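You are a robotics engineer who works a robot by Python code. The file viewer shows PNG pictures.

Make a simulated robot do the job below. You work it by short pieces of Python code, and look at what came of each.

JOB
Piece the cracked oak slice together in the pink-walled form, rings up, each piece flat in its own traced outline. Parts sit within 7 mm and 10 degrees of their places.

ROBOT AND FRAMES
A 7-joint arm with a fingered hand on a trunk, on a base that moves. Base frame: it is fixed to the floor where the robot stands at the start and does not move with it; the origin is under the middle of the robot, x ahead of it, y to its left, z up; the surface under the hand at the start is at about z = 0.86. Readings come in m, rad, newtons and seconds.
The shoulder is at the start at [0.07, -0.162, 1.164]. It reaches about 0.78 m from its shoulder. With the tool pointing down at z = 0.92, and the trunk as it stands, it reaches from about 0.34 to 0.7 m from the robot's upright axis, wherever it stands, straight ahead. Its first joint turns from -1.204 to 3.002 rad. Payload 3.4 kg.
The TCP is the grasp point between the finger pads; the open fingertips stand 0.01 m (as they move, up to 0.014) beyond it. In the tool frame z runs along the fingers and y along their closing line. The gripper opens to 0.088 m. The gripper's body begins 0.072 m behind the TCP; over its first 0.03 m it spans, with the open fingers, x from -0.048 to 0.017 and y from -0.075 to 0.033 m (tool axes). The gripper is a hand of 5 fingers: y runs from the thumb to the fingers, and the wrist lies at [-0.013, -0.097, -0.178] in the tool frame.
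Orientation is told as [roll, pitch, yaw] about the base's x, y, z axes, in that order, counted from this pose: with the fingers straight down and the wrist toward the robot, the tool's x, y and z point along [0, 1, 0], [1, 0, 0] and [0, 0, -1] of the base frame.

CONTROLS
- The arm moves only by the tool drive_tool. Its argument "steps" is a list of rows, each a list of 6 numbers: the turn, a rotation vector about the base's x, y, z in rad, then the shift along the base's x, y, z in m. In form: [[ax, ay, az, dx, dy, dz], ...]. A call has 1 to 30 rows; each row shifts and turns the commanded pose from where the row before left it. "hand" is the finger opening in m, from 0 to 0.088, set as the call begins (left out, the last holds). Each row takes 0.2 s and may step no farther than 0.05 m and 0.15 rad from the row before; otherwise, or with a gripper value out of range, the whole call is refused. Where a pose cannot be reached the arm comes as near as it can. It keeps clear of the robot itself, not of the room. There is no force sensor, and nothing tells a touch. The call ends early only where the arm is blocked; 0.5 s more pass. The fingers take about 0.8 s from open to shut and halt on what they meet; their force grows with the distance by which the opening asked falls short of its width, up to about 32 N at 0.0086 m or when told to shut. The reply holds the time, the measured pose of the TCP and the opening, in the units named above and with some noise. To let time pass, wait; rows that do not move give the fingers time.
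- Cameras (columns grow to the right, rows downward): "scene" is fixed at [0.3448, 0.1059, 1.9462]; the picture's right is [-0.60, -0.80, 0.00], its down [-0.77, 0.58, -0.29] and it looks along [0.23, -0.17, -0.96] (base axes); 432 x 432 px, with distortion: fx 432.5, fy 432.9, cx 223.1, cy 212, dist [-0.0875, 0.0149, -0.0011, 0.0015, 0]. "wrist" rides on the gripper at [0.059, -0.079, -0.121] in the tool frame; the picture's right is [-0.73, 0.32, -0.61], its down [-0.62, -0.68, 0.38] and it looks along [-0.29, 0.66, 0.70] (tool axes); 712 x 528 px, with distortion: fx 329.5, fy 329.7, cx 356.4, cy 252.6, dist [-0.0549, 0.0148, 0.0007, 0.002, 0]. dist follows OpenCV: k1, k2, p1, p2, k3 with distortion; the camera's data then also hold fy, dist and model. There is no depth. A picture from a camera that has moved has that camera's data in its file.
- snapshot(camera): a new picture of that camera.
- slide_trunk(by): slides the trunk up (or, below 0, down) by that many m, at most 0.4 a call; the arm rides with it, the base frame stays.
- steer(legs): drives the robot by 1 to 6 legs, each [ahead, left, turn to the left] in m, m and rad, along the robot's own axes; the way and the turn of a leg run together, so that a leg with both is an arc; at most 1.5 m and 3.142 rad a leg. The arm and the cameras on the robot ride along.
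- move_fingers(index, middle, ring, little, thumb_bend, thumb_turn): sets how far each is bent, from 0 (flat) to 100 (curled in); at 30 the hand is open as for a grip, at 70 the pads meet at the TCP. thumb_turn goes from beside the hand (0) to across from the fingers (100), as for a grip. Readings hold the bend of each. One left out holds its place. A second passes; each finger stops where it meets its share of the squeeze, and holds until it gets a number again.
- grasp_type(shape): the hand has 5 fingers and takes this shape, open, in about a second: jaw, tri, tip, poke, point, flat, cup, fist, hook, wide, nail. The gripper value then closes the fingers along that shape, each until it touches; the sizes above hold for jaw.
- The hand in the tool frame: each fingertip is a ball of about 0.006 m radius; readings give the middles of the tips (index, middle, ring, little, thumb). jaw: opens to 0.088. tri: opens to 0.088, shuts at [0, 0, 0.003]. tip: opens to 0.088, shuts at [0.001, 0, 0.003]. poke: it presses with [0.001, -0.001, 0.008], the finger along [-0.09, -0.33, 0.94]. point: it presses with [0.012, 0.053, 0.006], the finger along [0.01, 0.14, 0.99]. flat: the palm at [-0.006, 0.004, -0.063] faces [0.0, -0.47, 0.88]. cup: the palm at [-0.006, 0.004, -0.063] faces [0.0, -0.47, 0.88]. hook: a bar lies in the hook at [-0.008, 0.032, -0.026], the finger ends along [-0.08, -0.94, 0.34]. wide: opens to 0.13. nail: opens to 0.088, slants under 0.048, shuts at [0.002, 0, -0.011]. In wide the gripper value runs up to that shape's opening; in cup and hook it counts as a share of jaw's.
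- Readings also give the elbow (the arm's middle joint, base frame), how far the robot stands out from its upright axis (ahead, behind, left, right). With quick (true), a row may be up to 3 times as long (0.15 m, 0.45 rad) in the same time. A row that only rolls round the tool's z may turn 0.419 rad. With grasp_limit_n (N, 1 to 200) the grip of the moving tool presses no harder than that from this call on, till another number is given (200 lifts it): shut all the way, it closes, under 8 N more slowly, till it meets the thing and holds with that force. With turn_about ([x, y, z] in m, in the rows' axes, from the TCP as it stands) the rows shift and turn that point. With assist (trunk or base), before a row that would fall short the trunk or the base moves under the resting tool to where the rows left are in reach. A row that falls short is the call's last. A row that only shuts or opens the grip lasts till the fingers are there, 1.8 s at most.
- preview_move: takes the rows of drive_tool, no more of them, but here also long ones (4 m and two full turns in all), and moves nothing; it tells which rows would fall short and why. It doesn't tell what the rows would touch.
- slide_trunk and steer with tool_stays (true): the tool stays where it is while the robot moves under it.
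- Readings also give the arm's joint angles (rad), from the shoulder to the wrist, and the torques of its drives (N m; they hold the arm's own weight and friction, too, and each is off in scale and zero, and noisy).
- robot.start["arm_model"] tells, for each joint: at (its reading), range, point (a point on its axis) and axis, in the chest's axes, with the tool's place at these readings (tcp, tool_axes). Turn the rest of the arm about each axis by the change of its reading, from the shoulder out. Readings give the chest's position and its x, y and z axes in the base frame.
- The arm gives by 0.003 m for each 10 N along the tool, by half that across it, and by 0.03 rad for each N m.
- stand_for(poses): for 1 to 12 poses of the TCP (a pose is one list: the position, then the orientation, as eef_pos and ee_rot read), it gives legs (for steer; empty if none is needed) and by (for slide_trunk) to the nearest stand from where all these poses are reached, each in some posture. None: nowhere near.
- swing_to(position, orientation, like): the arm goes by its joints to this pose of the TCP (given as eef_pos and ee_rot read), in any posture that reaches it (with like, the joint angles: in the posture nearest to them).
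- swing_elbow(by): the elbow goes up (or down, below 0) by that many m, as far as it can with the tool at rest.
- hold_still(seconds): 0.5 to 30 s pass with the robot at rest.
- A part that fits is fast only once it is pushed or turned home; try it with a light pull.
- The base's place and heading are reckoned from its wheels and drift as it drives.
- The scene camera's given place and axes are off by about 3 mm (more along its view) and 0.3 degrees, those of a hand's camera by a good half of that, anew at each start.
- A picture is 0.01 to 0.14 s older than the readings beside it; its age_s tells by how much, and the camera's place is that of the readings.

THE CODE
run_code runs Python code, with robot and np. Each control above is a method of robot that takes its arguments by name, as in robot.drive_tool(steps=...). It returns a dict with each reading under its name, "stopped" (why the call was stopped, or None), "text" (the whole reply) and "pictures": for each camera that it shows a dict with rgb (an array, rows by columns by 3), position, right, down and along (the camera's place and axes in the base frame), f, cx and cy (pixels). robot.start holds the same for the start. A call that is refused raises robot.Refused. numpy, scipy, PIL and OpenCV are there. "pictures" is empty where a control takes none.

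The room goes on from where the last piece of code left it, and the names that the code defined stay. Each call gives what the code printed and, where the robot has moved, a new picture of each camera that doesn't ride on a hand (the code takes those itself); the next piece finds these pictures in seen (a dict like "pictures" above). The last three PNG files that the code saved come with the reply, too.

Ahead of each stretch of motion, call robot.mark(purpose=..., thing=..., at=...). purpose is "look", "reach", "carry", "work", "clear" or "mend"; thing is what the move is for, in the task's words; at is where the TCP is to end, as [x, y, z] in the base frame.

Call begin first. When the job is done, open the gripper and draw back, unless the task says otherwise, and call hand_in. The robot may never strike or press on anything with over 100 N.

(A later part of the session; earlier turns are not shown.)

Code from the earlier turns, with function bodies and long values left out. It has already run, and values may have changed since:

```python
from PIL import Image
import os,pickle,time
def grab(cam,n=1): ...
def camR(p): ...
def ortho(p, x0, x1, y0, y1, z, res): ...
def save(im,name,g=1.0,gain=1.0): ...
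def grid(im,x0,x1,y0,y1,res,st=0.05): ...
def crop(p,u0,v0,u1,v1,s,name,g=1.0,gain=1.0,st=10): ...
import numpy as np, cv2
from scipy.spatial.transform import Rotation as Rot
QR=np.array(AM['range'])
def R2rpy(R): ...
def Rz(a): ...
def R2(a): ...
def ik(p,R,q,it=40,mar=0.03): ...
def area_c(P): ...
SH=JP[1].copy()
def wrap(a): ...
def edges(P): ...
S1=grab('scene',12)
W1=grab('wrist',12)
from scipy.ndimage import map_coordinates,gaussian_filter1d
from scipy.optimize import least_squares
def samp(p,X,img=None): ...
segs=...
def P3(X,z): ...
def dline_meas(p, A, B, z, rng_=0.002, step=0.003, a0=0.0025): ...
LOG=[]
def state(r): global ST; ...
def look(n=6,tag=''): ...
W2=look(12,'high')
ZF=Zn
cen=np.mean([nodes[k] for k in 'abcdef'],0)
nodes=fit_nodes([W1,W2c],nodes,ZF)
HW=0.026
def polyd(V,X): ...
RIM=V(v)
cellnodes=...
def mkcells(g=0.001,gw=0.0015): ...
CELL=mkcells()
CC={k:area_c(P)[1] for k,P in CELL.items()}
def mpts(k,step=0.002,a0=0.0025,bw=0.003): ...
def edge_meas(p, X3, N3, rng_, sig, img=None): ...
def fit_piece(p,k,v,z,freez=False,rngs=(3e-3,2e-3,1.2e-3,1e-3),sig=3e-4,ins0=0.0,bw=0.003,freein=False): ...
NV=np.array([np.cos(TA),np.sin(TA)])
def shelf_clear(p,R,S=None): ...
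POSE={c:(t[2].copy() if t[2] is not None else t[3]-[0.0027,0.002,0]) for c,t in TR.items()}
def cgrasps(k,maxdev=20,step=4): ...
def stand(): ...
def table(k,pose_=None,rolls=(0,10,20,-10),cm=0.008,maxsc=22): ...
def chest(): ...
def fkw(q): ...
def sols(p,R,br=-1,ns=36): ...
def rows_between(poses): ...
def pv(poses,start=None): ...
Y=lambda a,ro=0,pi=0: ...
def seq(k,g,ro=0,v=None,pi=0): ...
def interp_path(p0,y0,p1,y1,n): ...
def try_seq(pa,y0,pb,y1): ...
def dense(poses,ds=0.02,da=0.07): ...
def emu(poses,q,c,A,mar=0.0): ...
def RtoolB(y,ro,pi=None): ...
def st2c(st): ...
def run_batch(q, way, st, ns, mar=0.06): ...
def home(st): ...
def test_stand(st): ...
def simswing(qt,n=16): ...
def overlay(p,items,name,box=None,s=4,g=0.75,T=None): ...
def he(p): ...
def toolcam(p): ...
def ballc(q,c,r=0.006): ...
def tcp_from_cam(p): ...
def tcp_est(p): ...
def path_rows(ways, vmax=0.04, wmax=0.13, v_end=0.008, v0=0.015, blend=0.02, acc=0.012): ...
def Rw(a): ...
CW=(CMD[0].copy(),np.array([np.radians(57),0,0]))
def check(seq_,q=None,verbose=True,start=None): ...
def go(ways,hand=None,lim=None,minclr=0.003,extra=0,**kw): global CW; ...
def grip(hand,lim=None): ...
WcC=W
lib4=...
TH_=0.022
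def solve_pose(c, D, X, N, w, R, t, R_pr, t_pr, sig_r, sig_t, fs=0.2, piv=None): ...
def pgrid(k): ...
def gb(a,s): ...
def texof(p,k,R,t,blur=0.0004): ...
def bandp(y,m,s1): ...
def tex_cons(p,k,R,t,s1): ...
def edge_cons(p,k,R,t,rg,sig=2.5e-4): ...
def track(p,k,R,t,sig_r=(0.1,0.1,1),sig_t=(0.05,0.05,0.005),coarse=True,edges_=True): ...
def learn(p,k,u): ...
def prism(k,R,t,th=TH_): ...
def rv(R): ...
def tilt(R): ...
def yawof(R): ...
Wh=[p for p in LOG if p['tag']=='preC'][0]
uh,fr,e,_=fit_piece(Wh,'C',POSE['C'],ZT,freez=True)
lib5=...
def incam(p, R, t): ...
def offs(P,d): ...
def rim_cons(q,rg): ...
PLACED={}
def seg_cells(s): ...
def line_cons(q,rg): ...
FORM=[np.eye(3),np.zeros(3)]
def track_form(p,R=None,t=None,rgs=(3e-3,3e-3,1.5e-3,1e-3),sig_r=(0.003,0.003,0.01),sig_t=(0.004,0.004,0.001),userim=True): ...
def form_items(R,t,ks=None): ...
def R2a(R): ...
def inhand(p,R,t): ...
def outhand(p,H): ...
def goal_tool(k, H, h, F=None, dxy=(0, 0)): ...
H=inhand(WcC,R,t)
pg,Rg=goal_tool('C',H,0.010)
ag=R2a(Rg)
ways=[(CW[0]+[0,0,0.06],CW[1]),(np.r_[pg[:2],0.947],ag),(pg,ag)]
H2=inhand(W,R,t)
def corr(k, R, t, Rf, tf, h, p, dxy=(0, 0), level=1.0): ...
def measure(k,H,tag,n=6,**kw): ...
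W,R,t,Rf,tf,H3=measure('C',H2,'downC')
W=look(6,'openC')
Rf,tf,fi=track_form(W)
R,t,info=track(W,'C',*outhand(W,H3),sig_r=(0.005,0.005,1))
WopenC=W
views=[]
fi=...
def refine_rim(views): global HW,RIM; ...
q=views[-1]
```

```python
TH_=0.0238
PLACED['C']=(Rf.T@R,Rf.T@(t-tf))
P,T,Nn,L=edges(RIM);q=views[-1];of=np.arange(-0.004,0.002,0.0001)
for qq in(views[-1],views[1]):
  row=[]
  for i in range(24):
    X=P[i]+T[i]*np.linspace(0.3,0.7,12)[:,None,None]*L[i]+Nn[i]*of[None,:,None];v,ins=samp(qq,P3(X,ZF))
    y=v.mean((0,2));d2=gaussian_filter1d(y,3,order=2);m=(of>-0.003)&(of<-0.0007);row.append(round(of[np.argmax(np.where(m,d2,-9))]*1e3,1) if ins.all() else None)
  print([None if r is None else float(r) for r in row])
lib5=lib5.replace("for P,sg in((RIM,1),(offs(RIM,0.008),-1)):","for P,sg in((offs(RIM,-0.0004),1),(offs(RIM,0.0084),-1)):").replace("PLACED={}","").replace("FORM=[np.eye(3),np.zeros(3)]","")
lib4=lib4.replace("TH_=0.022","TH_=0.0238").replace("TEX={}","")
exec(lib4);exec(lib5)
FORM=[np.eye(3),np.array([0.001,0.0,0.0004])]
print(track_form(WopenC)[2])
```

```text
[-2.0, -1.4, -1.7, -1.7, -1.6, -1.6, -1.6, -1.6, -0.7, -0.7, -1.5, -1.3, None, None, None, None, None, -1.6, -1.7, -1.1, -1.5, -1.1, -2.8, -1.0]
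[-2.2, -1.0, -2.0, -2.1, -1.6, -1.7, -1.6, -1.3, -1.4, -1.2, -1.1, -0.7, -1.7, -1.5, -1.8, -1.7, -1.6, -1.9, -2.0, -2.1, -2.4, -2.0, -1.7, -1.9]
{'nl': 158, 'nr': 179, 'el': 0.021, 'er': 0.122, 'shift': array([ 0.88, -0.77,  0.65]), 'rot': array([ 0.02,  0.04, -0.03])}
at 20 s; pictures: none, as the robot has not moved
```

```python
CELL=mkcells(0.001,0.0017);CC={k:area_c(P)[1] for k,P in CELL.items()};GR={k:cgrasps(k,22,3) for k in CELL}
for k in POSE:
    if k!='C': POSE[k][:2]+=[0.0,-0.003]
ZT=0.889;ZG=0.8875;ZP=0.9005
lib6=r'''
def shoulder():
    c,A=chest();return (c+A@SH)[:2]
def transit(a,b,n,bulge=0.0,S=None):
    # a,b (N,6): x,y,z,yaw,roll,pitch; arc about the shoulder
    S=shoulder() if S is None else S;out=[]
    ra,rb=np.linalg.norm(a[:,:2]-S,axis=1),np.linalg.norm(b[:,:2]-S,axis=1)
    ta,tb=np.arctan2(a[:,1]-S[1],a[:,0]-S[0]),np.arctan2(b[:,1]-S[1],b[:,0]-S[0])
    for s in np.arange(1,n+1)/n:
        w=a+(b-a)*s;r=ra+(rb-ra)*s;t=ta+(tb-ta)*s;arc=S+r[:,None]*np.c_[np.cos(t),np.sin(t)]
        w[:,:2]+=(arc-w[:,:2])*np.reshape(bulge,(-1,1));out.append(w)
    return out
def lin(a,b,n): return [a+(b-a)*s for s in np.arange(1,n+1)/n]
def runw(q,ws,cA=None,mar=0.05):
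    c,A=cA or chest();err=np.zeros(len(q));cl=np.full(len(q),9.);mm=np.full(len(q),9.);trav=np.zeros(len(q));ez=np.full(len(q),9.)
    for w in ws:
        R=RtoolB(w[:,3],w[:,4],w[:,5]);qn,e,P=ik((w[:,:3]-c)@A,A.T@R,q,4,mar);trav+=np.linalg.norm(qn-q,axis=1);q=qn
        err=np.maximum(err,e);cl=np.minimum(cl,shelf_clear(w[:,:3],R));mm=np.minimum(mm,np.minimum(q-QR[:,0],QR[:,1]-q).min(1));ez=np.minimum(ez,P[:,3,2]+c[2])
    return q,err,cl,mm,trav,ez
def cw6(): return np.r_[CW[0],CW[1]]
def backoff(w,want=0.012):
    # hover pose moved toward the robot until it is clear of the shelf
    w=w.copy()
    for i in range(30):
        bad=shelf_clear(w[:,:3],RtoolB(w[:,3],w[:,4],w[:,5]))<want
        if not bad.any(): break
        w[bad,:2]-=0.004*NV
    return w
def options(k,rolls=(0,),pitches=(0,),maxsc=24,start=None,q0=None,cA=None,S=None,verbose=True,top=6,lift=0.045):
    v=POSE[k];C=[]
    for g in GR[k]:
        if g['sc']>maxsc: continue
        for ro in rolls:
          for pi in pitches:
            for y1 in(g['a'],g['a']+360,g['a']-360):
                if not -135<=y1<=185: continue
                y0=(y1+np.degrees(v[2])+175)%360-175
                for y0 in(y0,y0+360,y0-360):
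                    if not -190<=y0<=185 or abs(y1-y0)>230: continue
                    wa=np.r_[(g['mid']-CC[k])@R2(v[2]).T+v[:2],ZG,np.radians([y0,ro,pi])];wb=np.r_[g['mid'],ZP,np.radians([y1,ro,pi])]
                    for bu in(0.0,1.0): C.append(dict(g,wa=wa,wb=wb,roll=ro,pitch=pi,bulge=bu))
    if not C: return []
    WA=np.array([c['wa'] for c in C]);WB=np.array([c['wb'] for c in C]);bu=np.array([c['bulge'] for c in C])
    ok=np.minimum(shelf_clear(WA[:,:3],RtoolB(*WA[:,3:].T)),shelf_clear(WB[:,:3]+[0,0,0.028],RtoolB(*WB[:,3:].T)))>0.006
    C=[c for c,o in zip(C,ok) if o];WA,WB,bu=WA[ok],WB[ok],bu[ok];N=len(C)
    if not N: return []
    z=lambda w,h:np.c_[w[:,:2],np.full(len(w),h),w[:,3:]]
    s0=np.tile(cw6() if start is None else start,(N,1));s1=backoff(z(s0,max(s0[0,2],0.945)));ha=backoff(z(WA,0.965));la=backoff(z(WA,0.94));hb=backoff(z(WB,0.947))
    q=np.tile(ST['joint angles'] if q0 is None else q0,(N,1))
    q1,e1,c1,m1,t1,z1=runw(q,lin(s0,s1,2)+transit(s1,ha,22,bu,S)+lin(ha,z(WA,0.915),2)+[WA],cA)
    q2,e2,c2,m2,t2,z2=runw(q1,[z(WA,0.905)]+[la]+transit(la,hb,22,bu,S)+[z(WB,ZP+0.03),WB],cA)
    for i,c in enumerate(C):
        drop=2 if 'W' in c['bl'] else 1 if c['bl']&set(PLACED) else 0
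        c.update(e1=e1[i],e2=e2[i],clr=min(c1[i],c2[i]),mar=min(m1[i],m2[i]),trav=t1[i]+t2[i],drop=drop,q1=q1[i],q2=q2[i],ez=min(z1[i],z2[i]))
        c['ok']=max(e1[i],e2[i])<0.0015 and c['clr']>0.004 and c['ez']>1.02
        c['cost']=c['sc']+5*min(drop,1)+2*(drop==2)+abs(c['roll'])*0.3+abs(c['pitch'])*0.8+c['trav']*0.7+30*max(0,0.2-c['mar'])+(0 if c['ok'] else 100+1000*max(e1[i],e2[i]))
    C.sort(key=lambda c:c['cost'])
    if verbose:
        shown=[]
        for c in C:
            if any(abs(wrap(c['wb'][3]-s))<0.35 for s in shown): continue
            if not c['ok'] and shown: break
            shown.append(c['wb'][3]);descr(c)
            if len(shown)>=top: break
    return C
def descr(c):
    print('%-3s %s pick %4d place %4d ro %3d pi %3d bu %d dev %2d sc %2d s %2d w %2d drop %d clr %3d mar %.2f trav %4.1f err %3.0f %3.0f cost %4.1f'%(c['k'],'ok ' if c['ok'] else 'BAD',round(np.degrees(c['wa'][3])),round(np.degrees(c['wb'][3])),c['roll'],c['pitch'],c['bulge'],c['dev'],c['sc'],round(c['s']*1e3),c['w']*1e3,c['drop'],c['clr']*1e3,c['mar'],c['trav'],c['e1']*1e3,c['e2']*1e3,c['cost']),sorted(c['bl']))
'''
exec(lib6)
t0=time.time();OPT={}
for k in ['I2','I3','I4','I5','I6','O1','O2','O3','O4','O5','O6','O8','O9','O10']: OPT[k]=options(k,rolls=(0,-10,10,20) if k in('O1','O2','O3','I2') else (0,))
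print(time.time()-t0)
```

```text
I2  ok  pick -128 place   12 ro   0 pi   0 bu 1 dev  0 sc  0 s -1 w 49 drop 0 clr  13 mar 0.29 trav  5.3 err   0   0 cost  4.6 ['I3', 'O2']
I2  ok  pick -107 place   33 ro   0 pi   0 bu 1 dev 21 sc 21 s  0 w 51 drop 0 clr  11 mar 0.27 trav  5.6 err   0   0 cost 25.1 ['I3', 'O2']
I2  ok  pick  -53 place   87 ro -10 pi   0 bu 0 dev 14 sc 15 s -2 w 44 drop 0 clr  38 mar 0.05 trav  9.2 err   1   0 cost 29.5 ['I1', 'O3']
I3  ok  pick   32 place   69 ro   0 pi   0 bu 1 dev  6 sc  6 s  0 w 40 drop 1 clr  53 mar 0.17 trav  6.8 err   0   0 cost 16.7 ['C', 'O5']
I3  ok  pick  -70 place  -33 ro   0 pi   0 bu 1 dev  5 sc 13 s  0 w 48 drop 0 clr  60 mar 0.05 trav  5.4 err   0   0 cost 22.3 ['I2', 'I4', 'O3', 'O4']
I4  ok  pick   49 place  144 ro   0 pi   0 bu 1 dev  2 sc  2 s  0 w 38 drop 0 clr  35 mar 0.12 trav  7.0 err   0   0 cost 10.0 ['I3', 'O7']
I4  ok  pick  -26 place   69 ro   0 pi   0 bu 0 dev 13 sc 13 s  0 w 45 drop 0 clr  87 mar 0.05 trav  8.0 err   0   0 cost 23.5 ['I5', 'O6']
I4  ok  pick  -56 place   39 ro   0 pi   0 bu 1 dev 17 sc 21 s -5 w 47 drop 1 clr  73 mar 0.08 trav  6.0 err   0   0 cost 34.3 ['C', 'O6']
I5  ok  pick  -21 place  -30 ro   0 pi   0 bu 1 dev  5 sc  5 s  0 w 45 drop 1 clr  45 mar 0.05 trav  5.6 err   0   0 cost 19.2 ['C', 'O8']
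I5  ok  pick   93 place   84 ro   0 pi   0 bu 1 dev  9 sc 13 s  4 w 55 drop 0 clr  35 mar 0.05 trav  8.0 err   0   0 cost 23.8 ['I4', 'O9']
I5  ok  pick  -72 place  -81 ro   0 pi   0 bu 1 dev 16 sc 23 s  0 w 56 drop 0 clr  47 mar 0.05 trav  5.3 err   0   1 cost 31.8 ['I4', 'O8', 'O9']
I6  ok  pick    9 place  -42 ro   0 pi   0 bu 0 dev  4 sc  7 s  4 w 52 drop 0 clr  87 mar 0.05 trav 10.3 err   0   0 cost 19.2 ['I1', 'O9']
I6  ok  pick  -36 place  -87 ro   0 pi   0 bu 1 dev  4 sc  6 s  3 w 49 drop 1 clr  18 mar 0.05 trav  6.8 err   1   0 cost 21.2 ['C', 'O10']
O1  ok  pick  -62 place  -81 ro   0 pi   0 bu 0 dev 11 sc 11 s  0 w 44 drop 0 clr  26 mar 0.05 trav  8.3 err   0   0 cost 22.2 ['O12', 'O2']
O2  ok  pick   77 place   72 ro -10 pi   0 bu 1 dev 20 sc 20 s  0 w 50 drop 0 clr  14 mar 0.10 trav  6.8 err   0   0 cost 31.7 ['O1', 'O3']
O2  ok  pick    2 place   -3 ro  20 pi   0 bu 0 dev 14 sc 14 s  0 w 40 drop 2 clr   6 mar 0.05 trav  6.6 err   0   0 cost 37.0 ['I2', 'W']
O3  ok  pick  -97 place  -69 ro  20 pi   0 bu 0 dev  9 sc 13 s  5 w 46 drop 2 clr   8 mar 0.05 trav  4.6 err   0   0 cost 34.1 ['I2', 'W']
O4  ok  pick   16 place  -81 ro   0 pi   0 bu 0 dev  0 sc  6 s -6 w 46 drop 2 clr  30 mar 0.05 trav 10.4 err   1   0 cost 25.3 ['I3', 'W']
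O4  ok  pick   -5 place -102 ro   0 pi   0 bu 1 dev 20 sc 23 s  4 w 49 drop 2 clr  17 mar 0.05 trav  6.8 err   0   0 cost 40.2 ['I3', 'W']
O5  ok  pick   64 place  144 ro   0 pi   0 bu 1 dev  7 sc  7 s  0 w 33 drop 0 clr   4 mar 0.05 trav  7.0 err   0   0 cost 17.3 ['O4', 'O6']
O5  ok  pick   -8 place   72 ro   0 pi   0 bu 0 dev 10 sc 10 s  0 w 49 drop 2 clr  85 mar 0.05 trav  8.2 err   0   0 cost 27.3 ['I3', 'W']
O6  ok  pick   25 place   48 ro   0 pi   0 bu 1 dev  8 sc  8 s  0 w 41 drop 2 clr  16 mar 0.51 trav  3.7 err   0   0 cost 17.9 ['I4', 'W']
O6  ok  pick  -32 place   -9 ro   0 pi   0 bu 1 dev 20 sc 22 s  1 w 45 drop 2 clr  20 mar 0.09 trav  2.4 err   0   0 cost 34.2 ['I3', 'O5', 'W']
O8  ok  pick   36 place  -33 ro   0 pi   0 bu 0 dev 15 sc 15 s  0 w 36 drop 2 clr  87 mar 0.05 trav 12.9 err   0   0 cost 35.7 ['I5', 'W']
O9  ok  pick   48 place  138 ro   0 pi   0 bu 1 dev  7 sc  7 s  0 w 50 drop 2 clr  42 mar 0.05 trav  6.9 err   0   0 cost 23.8 ['I6', 'W']
O9  ok  pick    9 place   99 ro   0 pi   0 bu 0 dev 11 sc 11 s  0 w 55 drop 2 clr  87 mar 0.07 trav  9.1 err   0   0 cost 28.4 ['I5', 'W']
O9  ok  pick   69 place  159 ro   0 pi   0 bu 1 dev 16 sc 22 s  9 w 54 drop 2 clr  30 mar 0.05 trav  7.4 err   0   0 cost 39.6 ['I6', 'W']
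O10 ok  pick   99 place  -81 ro   0 pi   0 bu 1 dev 10 sc 10 s  0 w 47 drop 2 clr  48 mar 0.05 trav 13.0 err   0   1 cost 31.4 ['I6', 'W']
6.0453972816467285
at 20 s; pictures: none, as the robot has not moved
```

```python
lib7=r'''
ZG=0.888
def w2(w): return (np.array(w[:3]),np.array(w[3:]))
def zz(w,h): w=np.array(w,float);w[2]=h;return w
def bo(w,want=0.012): return backoff(np.array(w)[None],want)[0]
def arc(a,b,bu,n=8): return [w[0] for w in transit(a[None],b[None],n,bu)]
def gow(ws,**kw): return go([w2(w) for w in ws],**kw)
NAME=lambda k:{'C':'centre','I':'inner','O':'bark-edged'}[k[0]]+' piece of the oak slice'
def see_piece(k,tag,rngs=(6e-3,4e-3,3e-3,2e-3,1e-3,1e-3),name='a.png'):
    p=look(8,tag);best=None
    for dx,dy in[(0,0),(3,0),(-3,0),(0,3),(0,-3)]:
        u,fr,e,_=fit_piece(p,k,POSE[k]+[dx*1e-3,dy*1e-3,0],ZT,rngs=rngs,bw=0.0062)
        if best is None or fr>best[1]+0.02: best=(u,fr,e)
        if fr>0.9: break
    u,fr,e=best;uz,frz,ez,_=fit_piece(p,k,u,ZT,freez=True,rngs=(1.5e-3,1e-3),bw=0.0062)
    print('seen',k,u[:3],'moved mm',((u[:2]-POSE[k][:2])*1e3).round(1),'deg %.1f'%np.degrees(u[2]-POSE[k][2]),'fit %.2f %.2f'%(fr,e),'free z %.4f bark %.1f'%(uz[3],u[5]*1e3))
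    POSE[k]=u[:3].copy();learn(p,k,u);HOV[k]=(p,u)
    if name: overlay(p,prism(k,Rz(u[2]),np.r_[u[:2],u[3]]),name,s=6,g=0.65)
    return p,u,fr
def approach(c):
    k=c['k'];s0=cw6();s1=bo(zz(s0,max(s0[2],0.945)));ha=bo(zz(c['wa'],0.965))
    robot.mark(purpose='reach',thing=NAME(k),at=[float(x) for x in c['wa'][:3]])
    up=[zz(s0,s0[2]+0.022)] if s0[2]<0.92 else []
    gow(up+[s1]+arc(s1,ha,c['bulge']),hand=None if OPENED[0]>c['w']+0.012 else c['w']+0.016,v_end=0.015)
    return see_piece(k,'pre'+k)
def pick(c,p,force=10,zg=None):
    k=c['k'];v=POSE[k];x=tcp_est(p)[0];off=x-CW[0];off[2]*=0.7
    a=c['wa'][3:].copy();a[0]+=wrap(c['wb'][3]+v[2]-a[0]);Rt=Rw(a)
    tips=np.r_[(c['mid']-CC[k])@R2(v[2]).T+v[:2],(zg or ZG)-0.003]
    tips[2]-=abs(np.sin(a[2]))*(c['w']/2+0.006)
    wa=np.r_[tips-Rt@[0.0005,0,0.003]-off,a];c['wa_']=wa
    gow([bo(zz(wa,0.935),0.008),zz(wa,wa[2]+0.018),wa],hand=c['w']+0.016)
    grip(0.0,force);p=look(5,'closed'+k)
    R,t,info=track(p,k,Rz(v[2]),np.r_[v[:2],ZT],sig_r=(0.02,0.02,1),sig_t=(0.05,0.05,0.002));H=inhand(p,R,t)
    print(' held',info,'moved mm',((t-np.r_[v[:2],ZT])*1e3).round(1),'deg %.1f'%np.degrees(wrap(yawof(R)-v[2])),'tilt',tilt(R),'depth mm',depths(H).round(1))
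    overlay(p,prism(k,R,t),'b.png',s=5,g=0.65);return H
def depths(H):
    ft=np.array(ST['fingertips'])[[0,4]];return -((ft-H[1])@H[0])[:,2]*1e3
def carry(c,H,h):
    k=c['k'];pg,Rg=goal_tool(k,H,h);ag=R2a(Rg);ag[0]=c['wb'][3]+wrap(ag[0]-c['wb'][3]);wb=np.r_[pg,ag];s0=cw6()
    la=bo(zz(s0,0.942));hb=bo(zz(wb,max(0.947,wb[2]+0.008)))
    robot.mark(purpose='carry',thing=NAME(k),at=[float(x) for x in pg-[0,0,h]])
    gow([zz(s0,s0[2]+0.018),la]+arc(la,hb,c['bulge'])+([zz(wb,ZP+0.031)] if wb[2]<ZP+0.028 else [])+[wb],v0=0.01)
    m=measure(k,H,'hover'+k);print(' gap',ST['finger_gap'],'depth',depths(m[5]).round(1))
    overlay(m[0],prism(k,m[1],m[2])+form_items(m[3],m[4]),'c.png',box=(170,150,480,460),s=3.5,g=0.7);return m
def release(c,m,extra=0.011):
    k=c['k'];robot.mark(purpose='clear',thing=NAME(k),at=[float(x) for x in CW[0]+[0,0,0.045]])
    grip(c['w']+extra);OPENED[0]=c['w']+extra
    p=look(6,'open'+k);PLACED[k]=None;Rf,tf,fi=track_form(p,m[3],m[4]);p['F']=(Rf,tf);p['placed']=list(PLACED)
    l=m[3].T@(m[2]-m[4]);l[2]=ZF+TH_;R0_=Rf@Rz(yawof(m[3].T@m[1]))
    R,t,info=track(p,k,R0_,Rf@l+tf,sig_r=(0.02,0.02,1),sig_t=(0.05,0.05,0.001));PLACED[k]=(Rf.T@R,Rf.T@(t-tf))
    print(' form',fi);print(' lies',info,'off mm',((PLACED[k][1]-np.r_[CC[k],ZF+TH_])*1e3).round(2),'deg',rv(PLACED[k][0]))
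    overlay(p,prism(k,R,t)+form_items(Rf,tf),'d.png',box=(170,150,480,460),s=3.5,g=0.7);return p
'''
HOV={};OPENED=[0.056]
exec(lib7)
c=OPT['I2'][0];descr(c)
p,u,fr=approach(c)
save(cv2.resize(p['rgb'],None,fx=1.5,fy=1.5,interpolation=cv2.INTER_CUBIC),'w.png',g=0.8)
```

```text
I2  ok  pick -128 place   12 ro   0 pi   0 bu 1 dev  0 sc  0 s -1 w 49 drop 0 clr  13 mar 0.29 trav  5.3 err   0   0 cost  4.6 ['I3', 'O2']
rows 24 stopped None t 25.9 pos [ 0.3063 -0.3378  0.9667] dev mm [ 1.5 -0.3  1.7] rot dev [-0.002  0.    -0.005] gap 0.0659 q [ 0.92  2.02 -1.92  1.72  1.14 -1.04  2.5 ]
seen I2 [ 0.3036 -0.339  -2.4545] moved mm [-1.2  0.3] deg -0.3 fit 0.73 0.21 free z 0.8870 bark 0.0
at 26 s; pictures: scene, a.png, w.png
```

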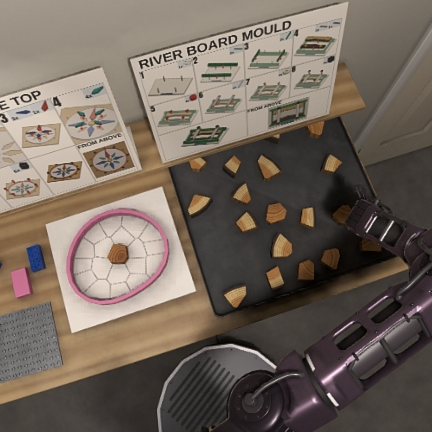

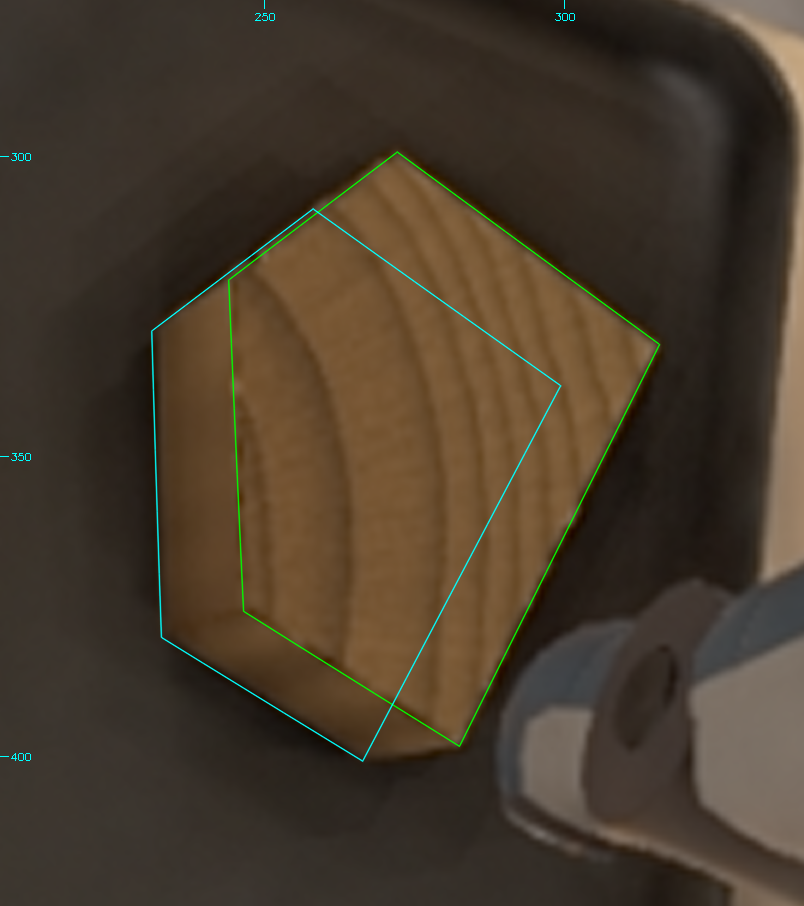

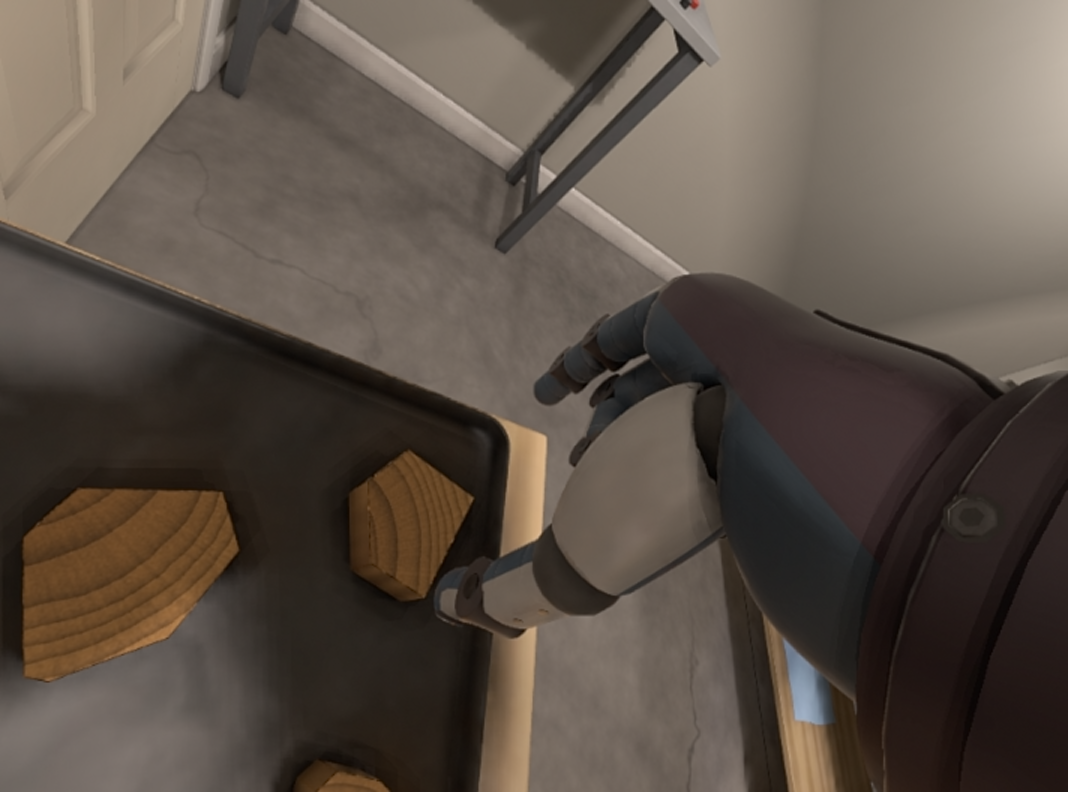

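```python
lib8=r'''
def fit_prism(p,k,u,rngs=(2e-3,1.2e-3,1e-3),freez=False):
    X,N,B,I=mpts(k,bw=0.0);X,N=X[~B],N[~B];v=np.r_[u[:4],0.0];c=p['position'];z0=u[3]
    Xb,Nb,Bb,_=mpts(k,bw=0.0);Xb,Nb=Xb[Bb],Nb[Bb]
    for rg in rngs:
        Xw=X@R2(v[2]).T+v[:2];Nw=N@R2(v[2]).T;face=((c[:2]-Xw)*Nw).sum(1)/(c[2]-v[3]);vis=face>0.0
        L=[]
        for dz,m,wt in((0,~vis,1.0),(0,face>0.1,0.4),(-TH_,face>0.1,1.0)):
            if not m.any(): continue
            d,s,ok=edge_meas(p,P3(Xw[m],v[3]+dz),P3(Nw[m],0),rg,3e-4)
            L.append((P3(Xw[m]+Nw[m]*d[:,None],v[3]+dz)-c,X[m],N[m],np.full(m.sum(),dz),np.clip(s/0.08,0,1)*ok*wt))
        Yp,XX,NN,DZ,w=[np.concatenate(a) for a in zip(*L)]
        def f(u):
            Yz=c[:2]+Yp[:,:2]*((u[3]+DZ-c[2])/Yp[:,2])[:,None];e=(((Yz-u[:2])@R2(u[2])-XX)*NN).sum(1)-u[4]
            return np.r_[e*1e3*w,(u[3]-z0)*(1 if freez else 1e6),u[4]*(1e6 if freez else 3000)]
        r=least_squares(f,v,loss='cauchy',f_scale=0.25,x_scale=[1e-3,1e-3,3e-2,1e-3,1e-3]);v=r.x
    e=r.fun[:len(w)]/np.maximum(w,1e-6);good=(w>0.1)&(np.abs(e)<0.5)
    return v,good.mean(),np.sqrt(np.mean(e[good]**2))
'''
exec(lib8)
lib7=lib7.replace("    print('seen',k","    u5,f5,e5=fit_prism(p,k,u);print(' prism',((u5[:2]-u[:2])*1e3).round(2),'deg %.2f grow %.2f fit %.2f %.2f'%(np.degrees(u5[2]-u[2]),u5[4]*1e3,f5,e5));u[:3]=u5[:3] if k[0]!='O' else (u5[:3]+u[:3])/2\n    print('seen',k")
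exec(lib7)
u5,f5,e5=fit_prism(p,'I2',u);print(u,u5,f5,e5,fit_prism(p,'I2',u,freez=True))
u[:3]=u5[:3];POSE['I2']=u[:3].copy();learn(p,'I2',u)
H=pick(c,p)
```

```text
[ 0.3036 -0.339  -2.4545  0.889   0.      0.    ] [ 0.3033 -0.339  -2.4572  0.889  -0.0002] 0.9404761904761905 0.16350084208029014 (array([ 0.3027, -0.3392, -2.4575,  0.8876, -0.    ]), np.float64(0.9166666666666666), np.float64(0.1598937214280784))
rows 5 stopped None t 27.3 pos [ 0.3026 -0.3373  0.8879] dev mm [ 0.4 -0.5  0.3] rot dev [-0.002  0.     0.003] gap 0.0659 q [ 0.92  1.78 -2.18  1.54  1.13 -0.82  2.68]
grip t 29.0 None gap 0.0429 index [0.0006 0.0284 0.0041] thumb [-0.0007 -0.029   0.0028] bend [49.0, 97.0, 98.0, 99.0, 50.0, 100.0] pos [0.3025, -0.3373, 0.8881]
 held {'ncc': 0.97, 'nt': 234, 'ne': 40, 'et': 0.035, 'ee': 0.352, 'sd': array([7.04, 5.77, 5.5 , 0.46, 0.2 , 0.58])} moved mm [0.5 0.7 0.2] deg -1.0 tilt [-0.05 -0.58] depth mm [5.6 4.8]
at 29 s; pictures: scene, b.png
```

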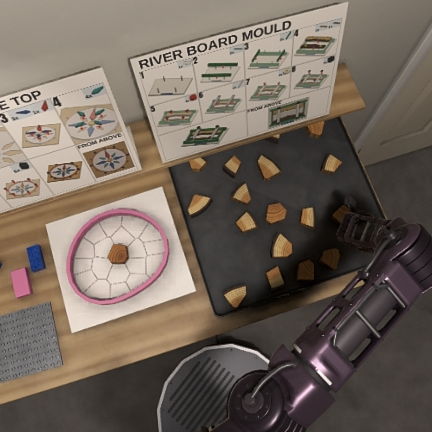

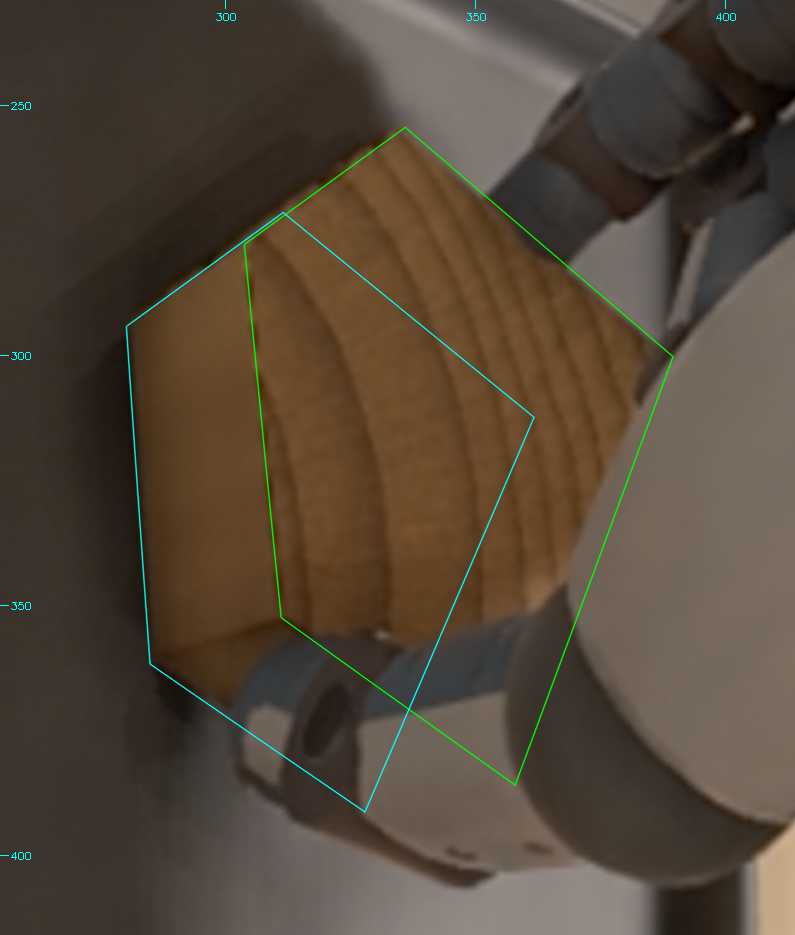

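```python
m=carry(c,H,0.029)
```

```text
rows 24 stopped None t 34.9 pos [0.6971 0.1549 0.9296] dev mm [-1.6  0.3  0.1] rot dev [-0.001  0.004 -0.003] gap 0.0 q [ 1.15  0.99 -1.65  1.7   0.62 -0.81  1.18]
 form {'nl': 178, 'nr': 129, 'el': 0.022, 'er': 0.171, 'shift': array([0.78, 0.32, 0.96]), 'rot': array([ 0.01,  0.03, -0.08])}
 piece {'ncc': 0.39, 'nt': 15, 'ne': 2, 'et': 0.12, 'ee': 0.062, 'sd': array([70.95, 59.99, 54.92,  3.08,  1.86,  4.09])} slip [-0.42 -2.62 -0.48] [-1.21 -0.87 -0.48]
 piece vs cell mm [-3.12 -2.06 29.68] deg [-0.51 -1.11  0.35]
 gap 0.0 depth [5.  4.1]
at 35 s; pictures: scene, c.png
```

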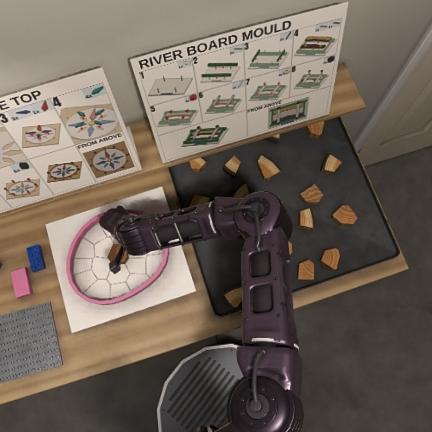

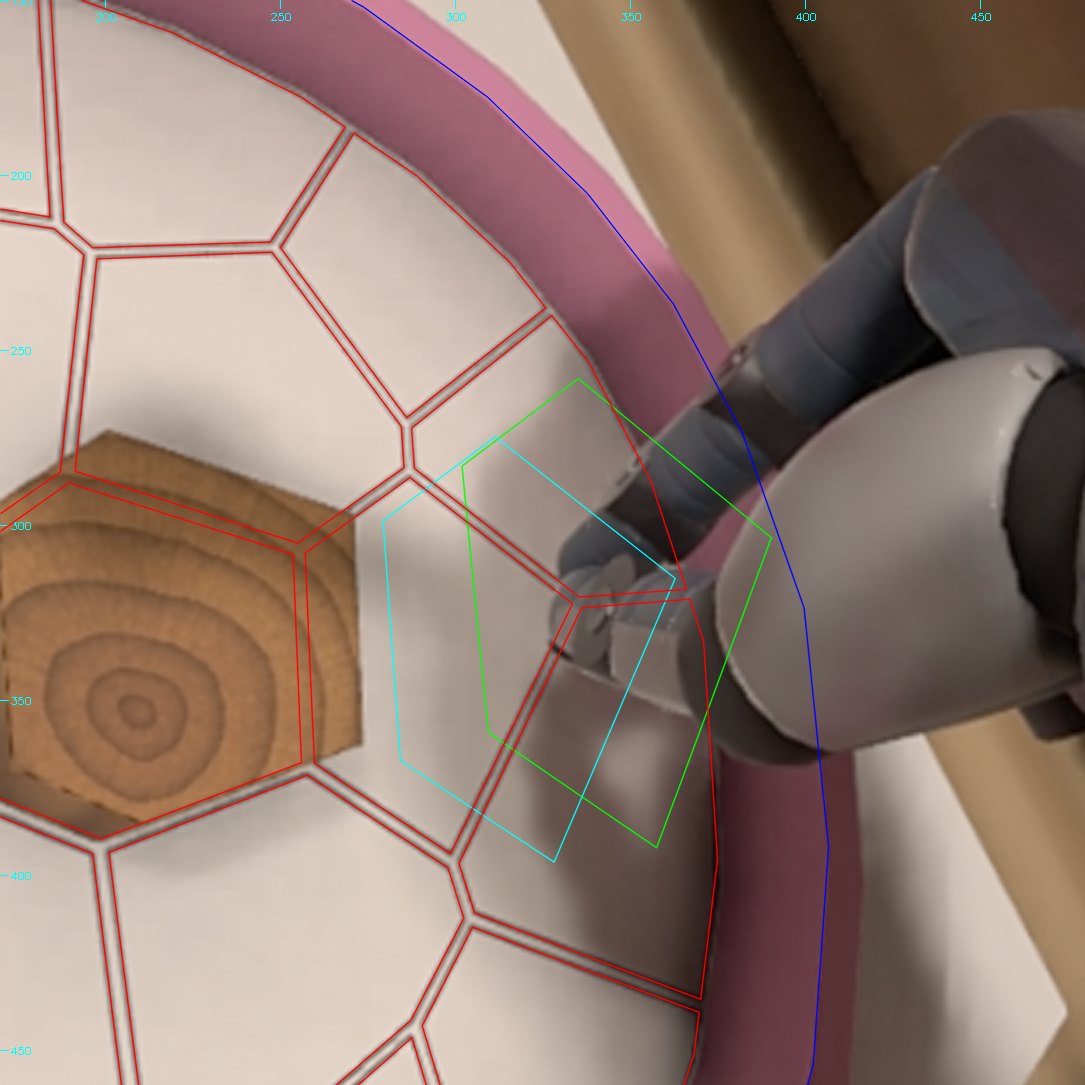

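```python
S2=grab('scene',10)
a=ortho(S2,0.25,0.65,-0.5,-0.1,0.889,0.0006);b=ortho(S1,0.25,0.65,-0.5,-0.1,0.889,0.0006)
save(np.hstack([grid(a,0.25,0.65,-0.5,-0.1,0.0006),b]),'a.png',g=0.7)
ims=[]
for tag in('closedC','hoverC','closedI2'):
    p=[p for p in LOG if p['tag']==tag][-1];q=toolcam(p);ft=np.array(p['r']['fingertips']);print(tag,ft[0],ft[4],p['r']['finger_gap'])
    a=overlay(q,[(ballc(q,ft[0]),(0,255,0))],None,box=(335,225,405,295),s=6.5,g=0.5)
    b=overlay(q,[(ballc(q,ft[4]),(0,255,0))],None,box=(290,335,360,405),s=6.5,g=0.5);ims.append(np.vstack([a,b]))
Image.fromarray(np.hstack(ims)).save('b.png')
print(ST['fingertips'],ST['bend'])
```

```text
closedC [0.0008 0.0237 0.0031] [ 0.0002 -0.0283  0.0028] 0.0394
hoverC [0.0013 0.0248 0.0021] [ 0.0005 -0.0261  0.0018] 0.0381
closedI2 [0.0006 0.0284 0.0041] [-0.0007 -0.029   0.0028] 0.0429
[[0.0017, 0.0018, 0.0028], [-0.0073, -0.0019, -0.0499], [-0.0203, -0.004, -0.0549], [-0.0315, -0.0049, -0.0601], [-0.0014, -0.0048, 0.0019]] [70.0, 100.0, 100.0, 100.0, 71.0, 100.0]
at 35 s; pictures: a.png, b.png
```

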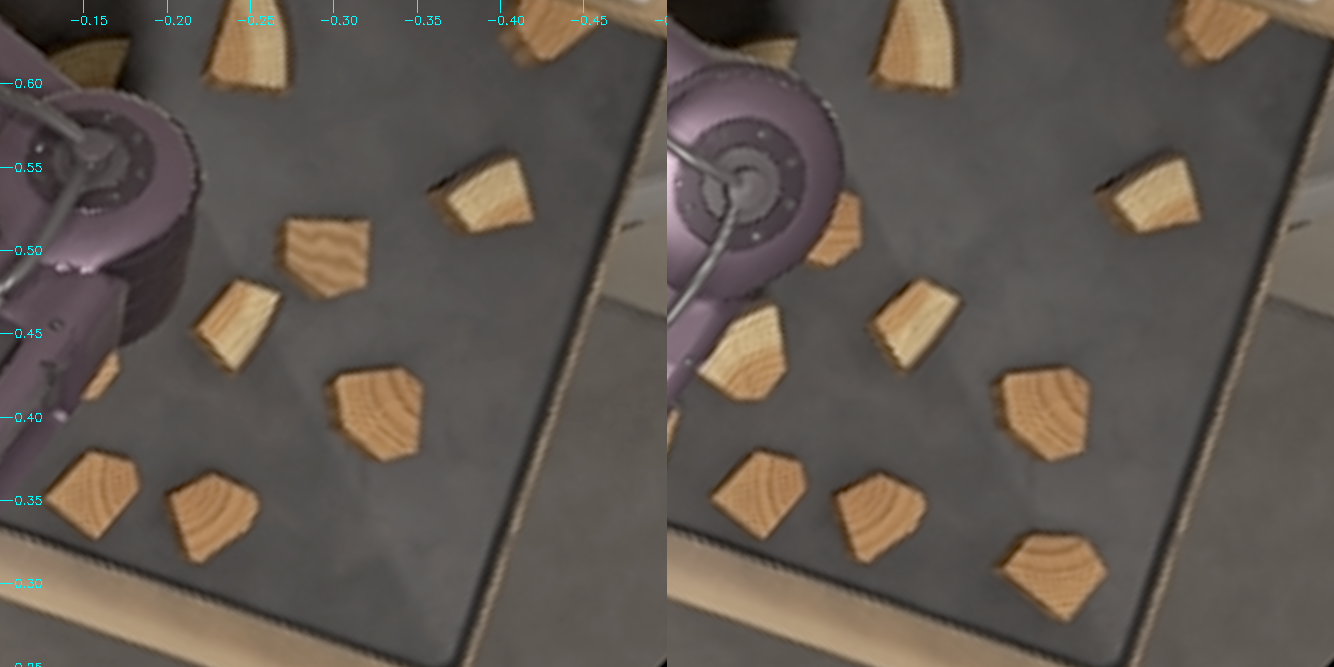

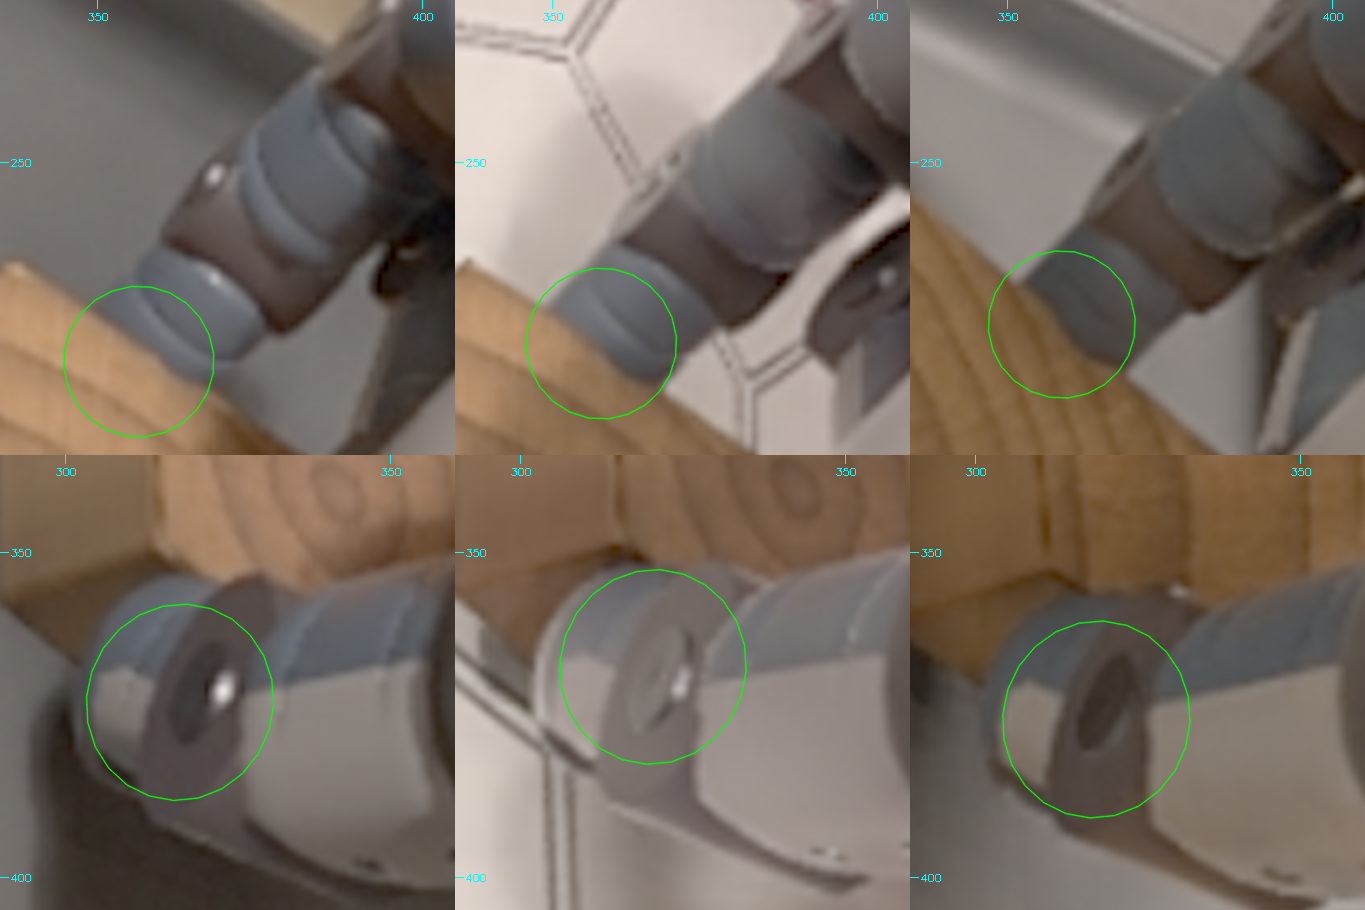

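```python
tags=['preC','preI2','atC','openC','closedI2','closedC','hoverC','hoverI2']
ims=[]
for tag in tags:
    p=[p for p in LOG if p['tag']==tag][-1];print(tag,p['r']['finger_gap'],p['r']['fingertips'][0],p['r']['fingertips'][4])
    ims.append(crop(p,325,200,425,325,3.3,None,g=0.5,st=20))
Image.fromarray(np.vstack([np.hstack(ims[:4]),np.hstack(ims[4:])])).save('a.png')
ims=[]
for tag in tags:
    p=[p for p in LOG if p['tag']==tag][-1]
    ims.append(crop(p,270,305,370,455,3.3,None,g=0.5,st=20))
Image.fromarray(np.vstack([np.hstack(ims[:4]),np.hstack(ims[4:])])).save('b.png')
```

```text
preC 0.0854 [0.0, 0.0477, 0.0017] [0.0004, -0.0502, 0.0008]
preI2 0.0659 [0.001, 0.039, 0.0049] [-0.0001, -0.0385, 0.0023]
atC 0.056 [0.0007, 0.0352, 0.0025] [0.0001, -0.0357, 0.0027]
openC 0.0576 [0.001, 0.0344, 0.0041] [0.0005, -0.0348, 0.0033]
closedI2 0.0429 [0.0006, 0.0284, 0.0041] [-0.0007, -0.029, 0.0028]
closedC 0.0394 [0.0008, 0.0237, 0.0031] [0.0002, -0.0283, 0.0028]
hoverC 0.0381 [0.0013, 0.0248, 0.0021] [0.0005, -0.0261, 0.0018]
hoverI2 0.0 [0.0017, 0.0018, 0.0028] [-0.0014, -0.0048, 0.0019]
at 35 s; pictures: a.png, b.png
```

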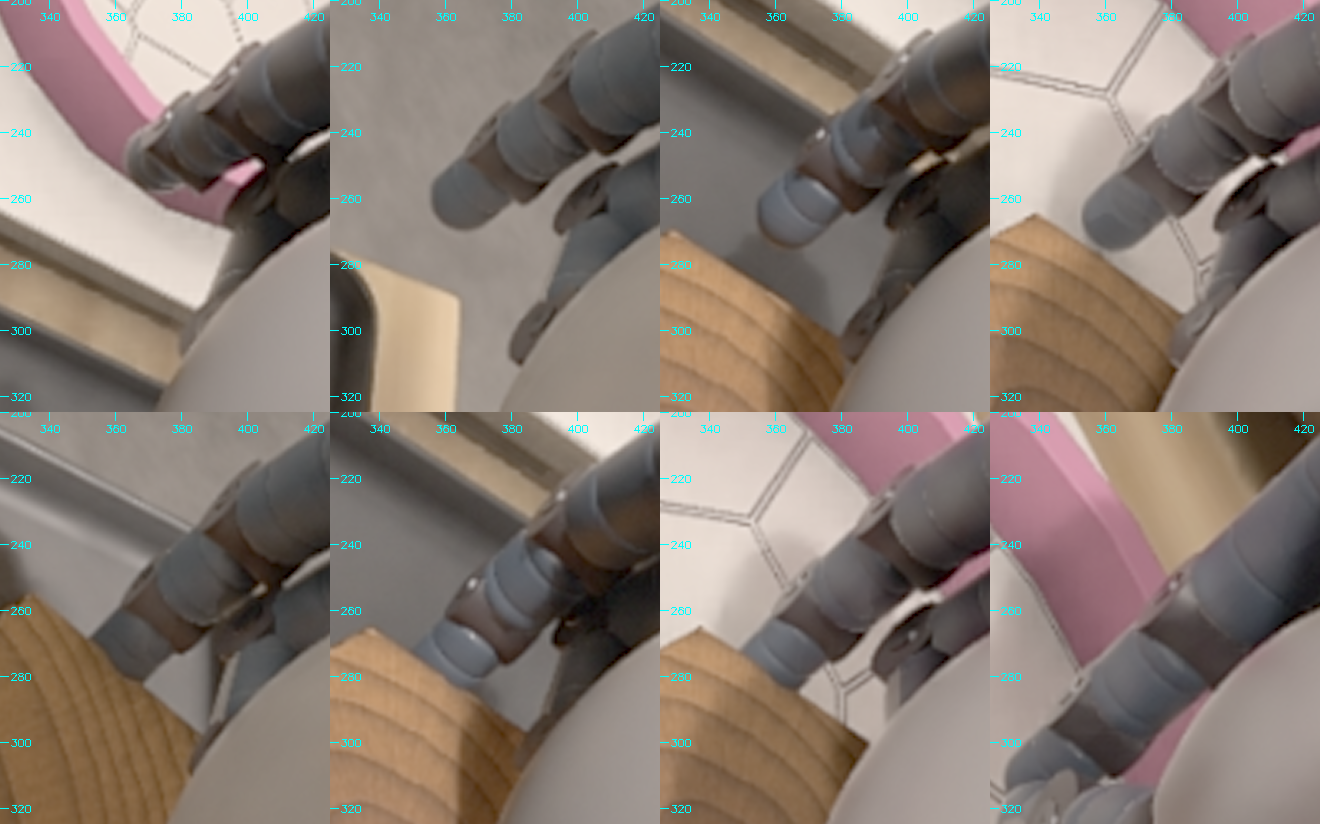

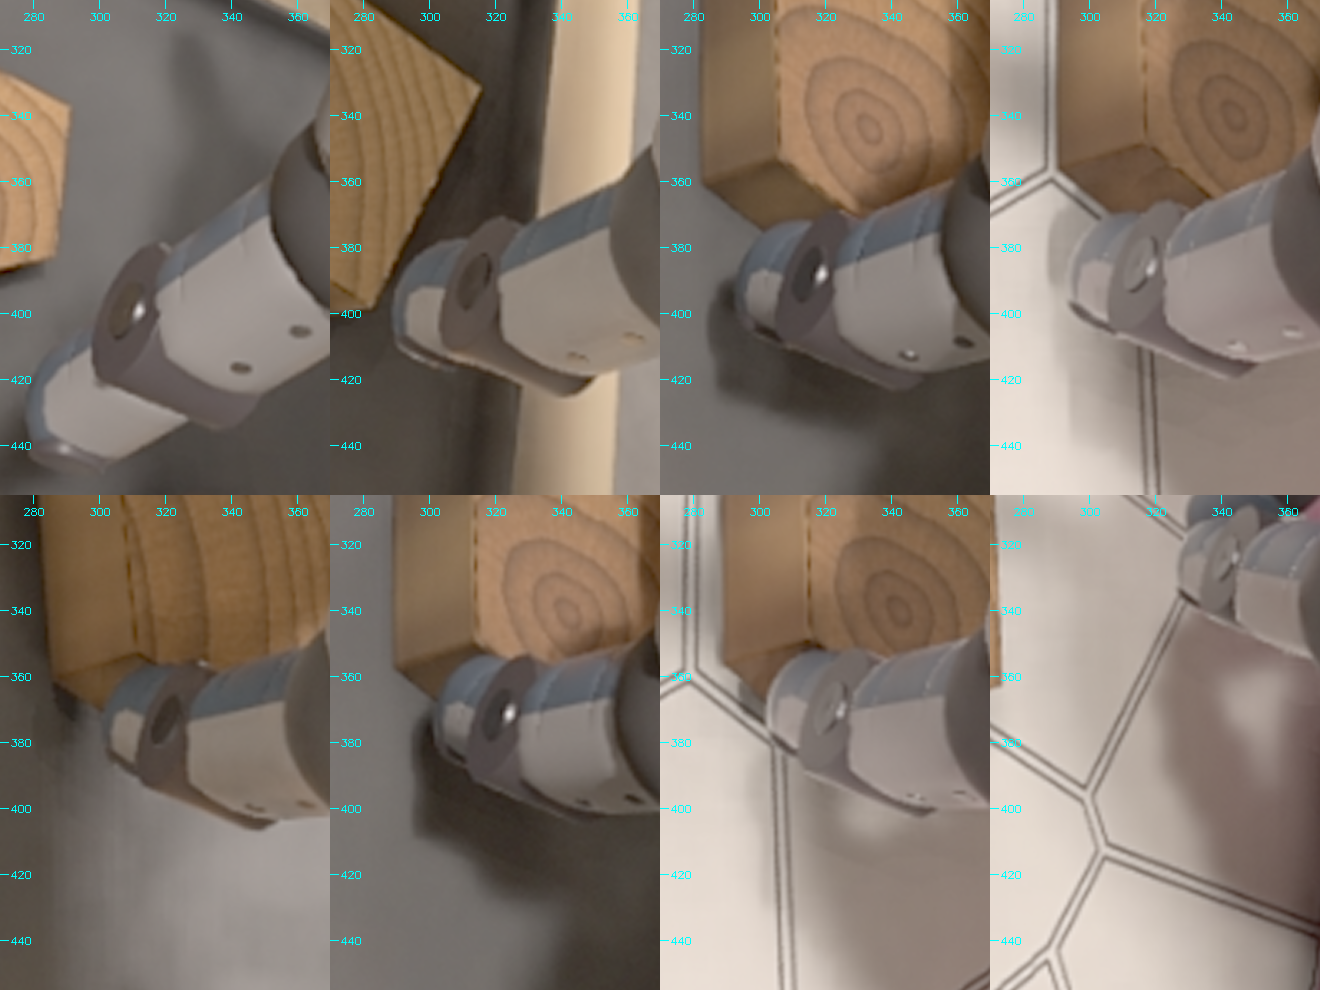

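```python
u,fr,e,_=fit_piece(S2,'O8',POSE['O8']+[0.002,0.01,0.08],ZT,sig=8e-4,rngs=(5e-3,4e-3,3e-3,2e-3),bw=0.006);print(u,fr,POSE['O8'])
POSE['O8']=u[:3]-[0.003,0.005,0]
ZG=0.883;ZP=0.8958;OPENED[0]=0
lib7=lib7.replace("ZG=0.888\n","").replace("def pick(c,p,force=10,zg=None)","def pick(c,p,force=5,d=0.010)").replace("(zg or ZG)-0.003]","ZT-d]")
exec(lib7)
for k in ['I4','I5','I6','I3']: OPT[k]=options(k)
```

```text
[ 0.4564 -0.2451  1.3407  0.889  -0.     -0.0014] 0.9137931034482759 [ 0.4534 -0.2565  1.2013]
I4  ok  pick   49 place  144 ro   0 pi   0 bu 1 dev  2 sc  2 s  0 w 38 drop 0 clr  34 mar 0.11 trav  7.0 err   0   0 cost 10.3 ['I3', 'O7']
I4  ok  pick  -26 place   69 ro   0 pi   0 bu 0 dev 13 sc 13 s  0 w 45 drop 0 clr  42 mar 0.05 trav  8.0 err   0   0 cost 23.5 ['I5', 'O6']
I4  ok  pick  -56 place   39 ro   0 pi   0 bu 0 dev 17 sc 21 s -5 w 47 drop 1 clr  42 mar 0.06 trav  6.1 err   0   0 cost 34.8 ['C', 'O6']
I5  ok  pick  -21 place  -30 ro   0 pi   0 bu 1 dev  5 sc  5 s  0 w 45 drop 1 clr  24 mar 0.05 trav  5.5 err   0   0 cost 19.1 ['C', 'O8']
I5  ok  pick   93 place   84 ro   0 pi   0 bu 1 dev  9 sc 13 s  4 w 55 drop 0 clr  18 mar 0.05 trav  8.0 err   0   0 cost 23.8 ['I4', 'O9']
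I5  ok  pick  -72 place  -81 ro   0 pi   0 bu 1 dev 16 sc 23 s  0 w 56 drop 0 clr  29 mar 0.05 trav  5.1 err   0   1 cost 31.7 ['I4', 'O8', 'O9']
I6  ok  pick    9 place  -42 ro   0 pi   0 bu 0 dev  4 sc  7 s  4 w 52 drop 0 clr  42 mar 0.05 trav 10.5 err   0   0 cost 19.3 ['I1', 'O9']
I3  ok  pick   32 place   69 ro   0 pi   0 bu 1 dev  6 sc  6 s  0 w 40 drop 1 clr  26 mar 0.17 trav  6.8 err   0   0 cost 16.7 ['C', 'O5']
I3  ok  pick  -70 place  -33 ro   0 pi   0 bu 1 dev  5 sc 13 s  0 w 48 drop 0 clr  32 mar 0.05 trav  5.2 err   0   0 cost 22.2 ['I2', 'I4', 'O3', 'O4']
at 35 s; pictures: none, as the robot has not moved
```

```python
c=OPT['I4'][0]
p,u,fr=approach(c)
save(cv2.resize(p['rgb'],None,fx=1.5,fy=1.5,interpolation=cv2.INTER_CUBIC),'w.png',g=0.8)
```

```text
rows 15 stopped None t 39.0 pos [ 0.3515 -0.1624  0.9662] dev mm [-1.2 -0.1  1.2] rot dev [ 0.004  0.003 -0.003] gap 0.0542 q [ 1.51  2.36 -2.11  1.84  2.24 -0.84 -1.58]
 prism [-0.05  0.08] deg -0.35 grow -0.07 fit 0.68 0.18
seen I4 [ 0.3508 -0.1607 -1.6823] moved mm [-1.5  1.7] deg -1.0 fit 0.97 0.15 free z 0.8885 bark 0.0
at 39 s; pictures: scene, a.png, w.png
```

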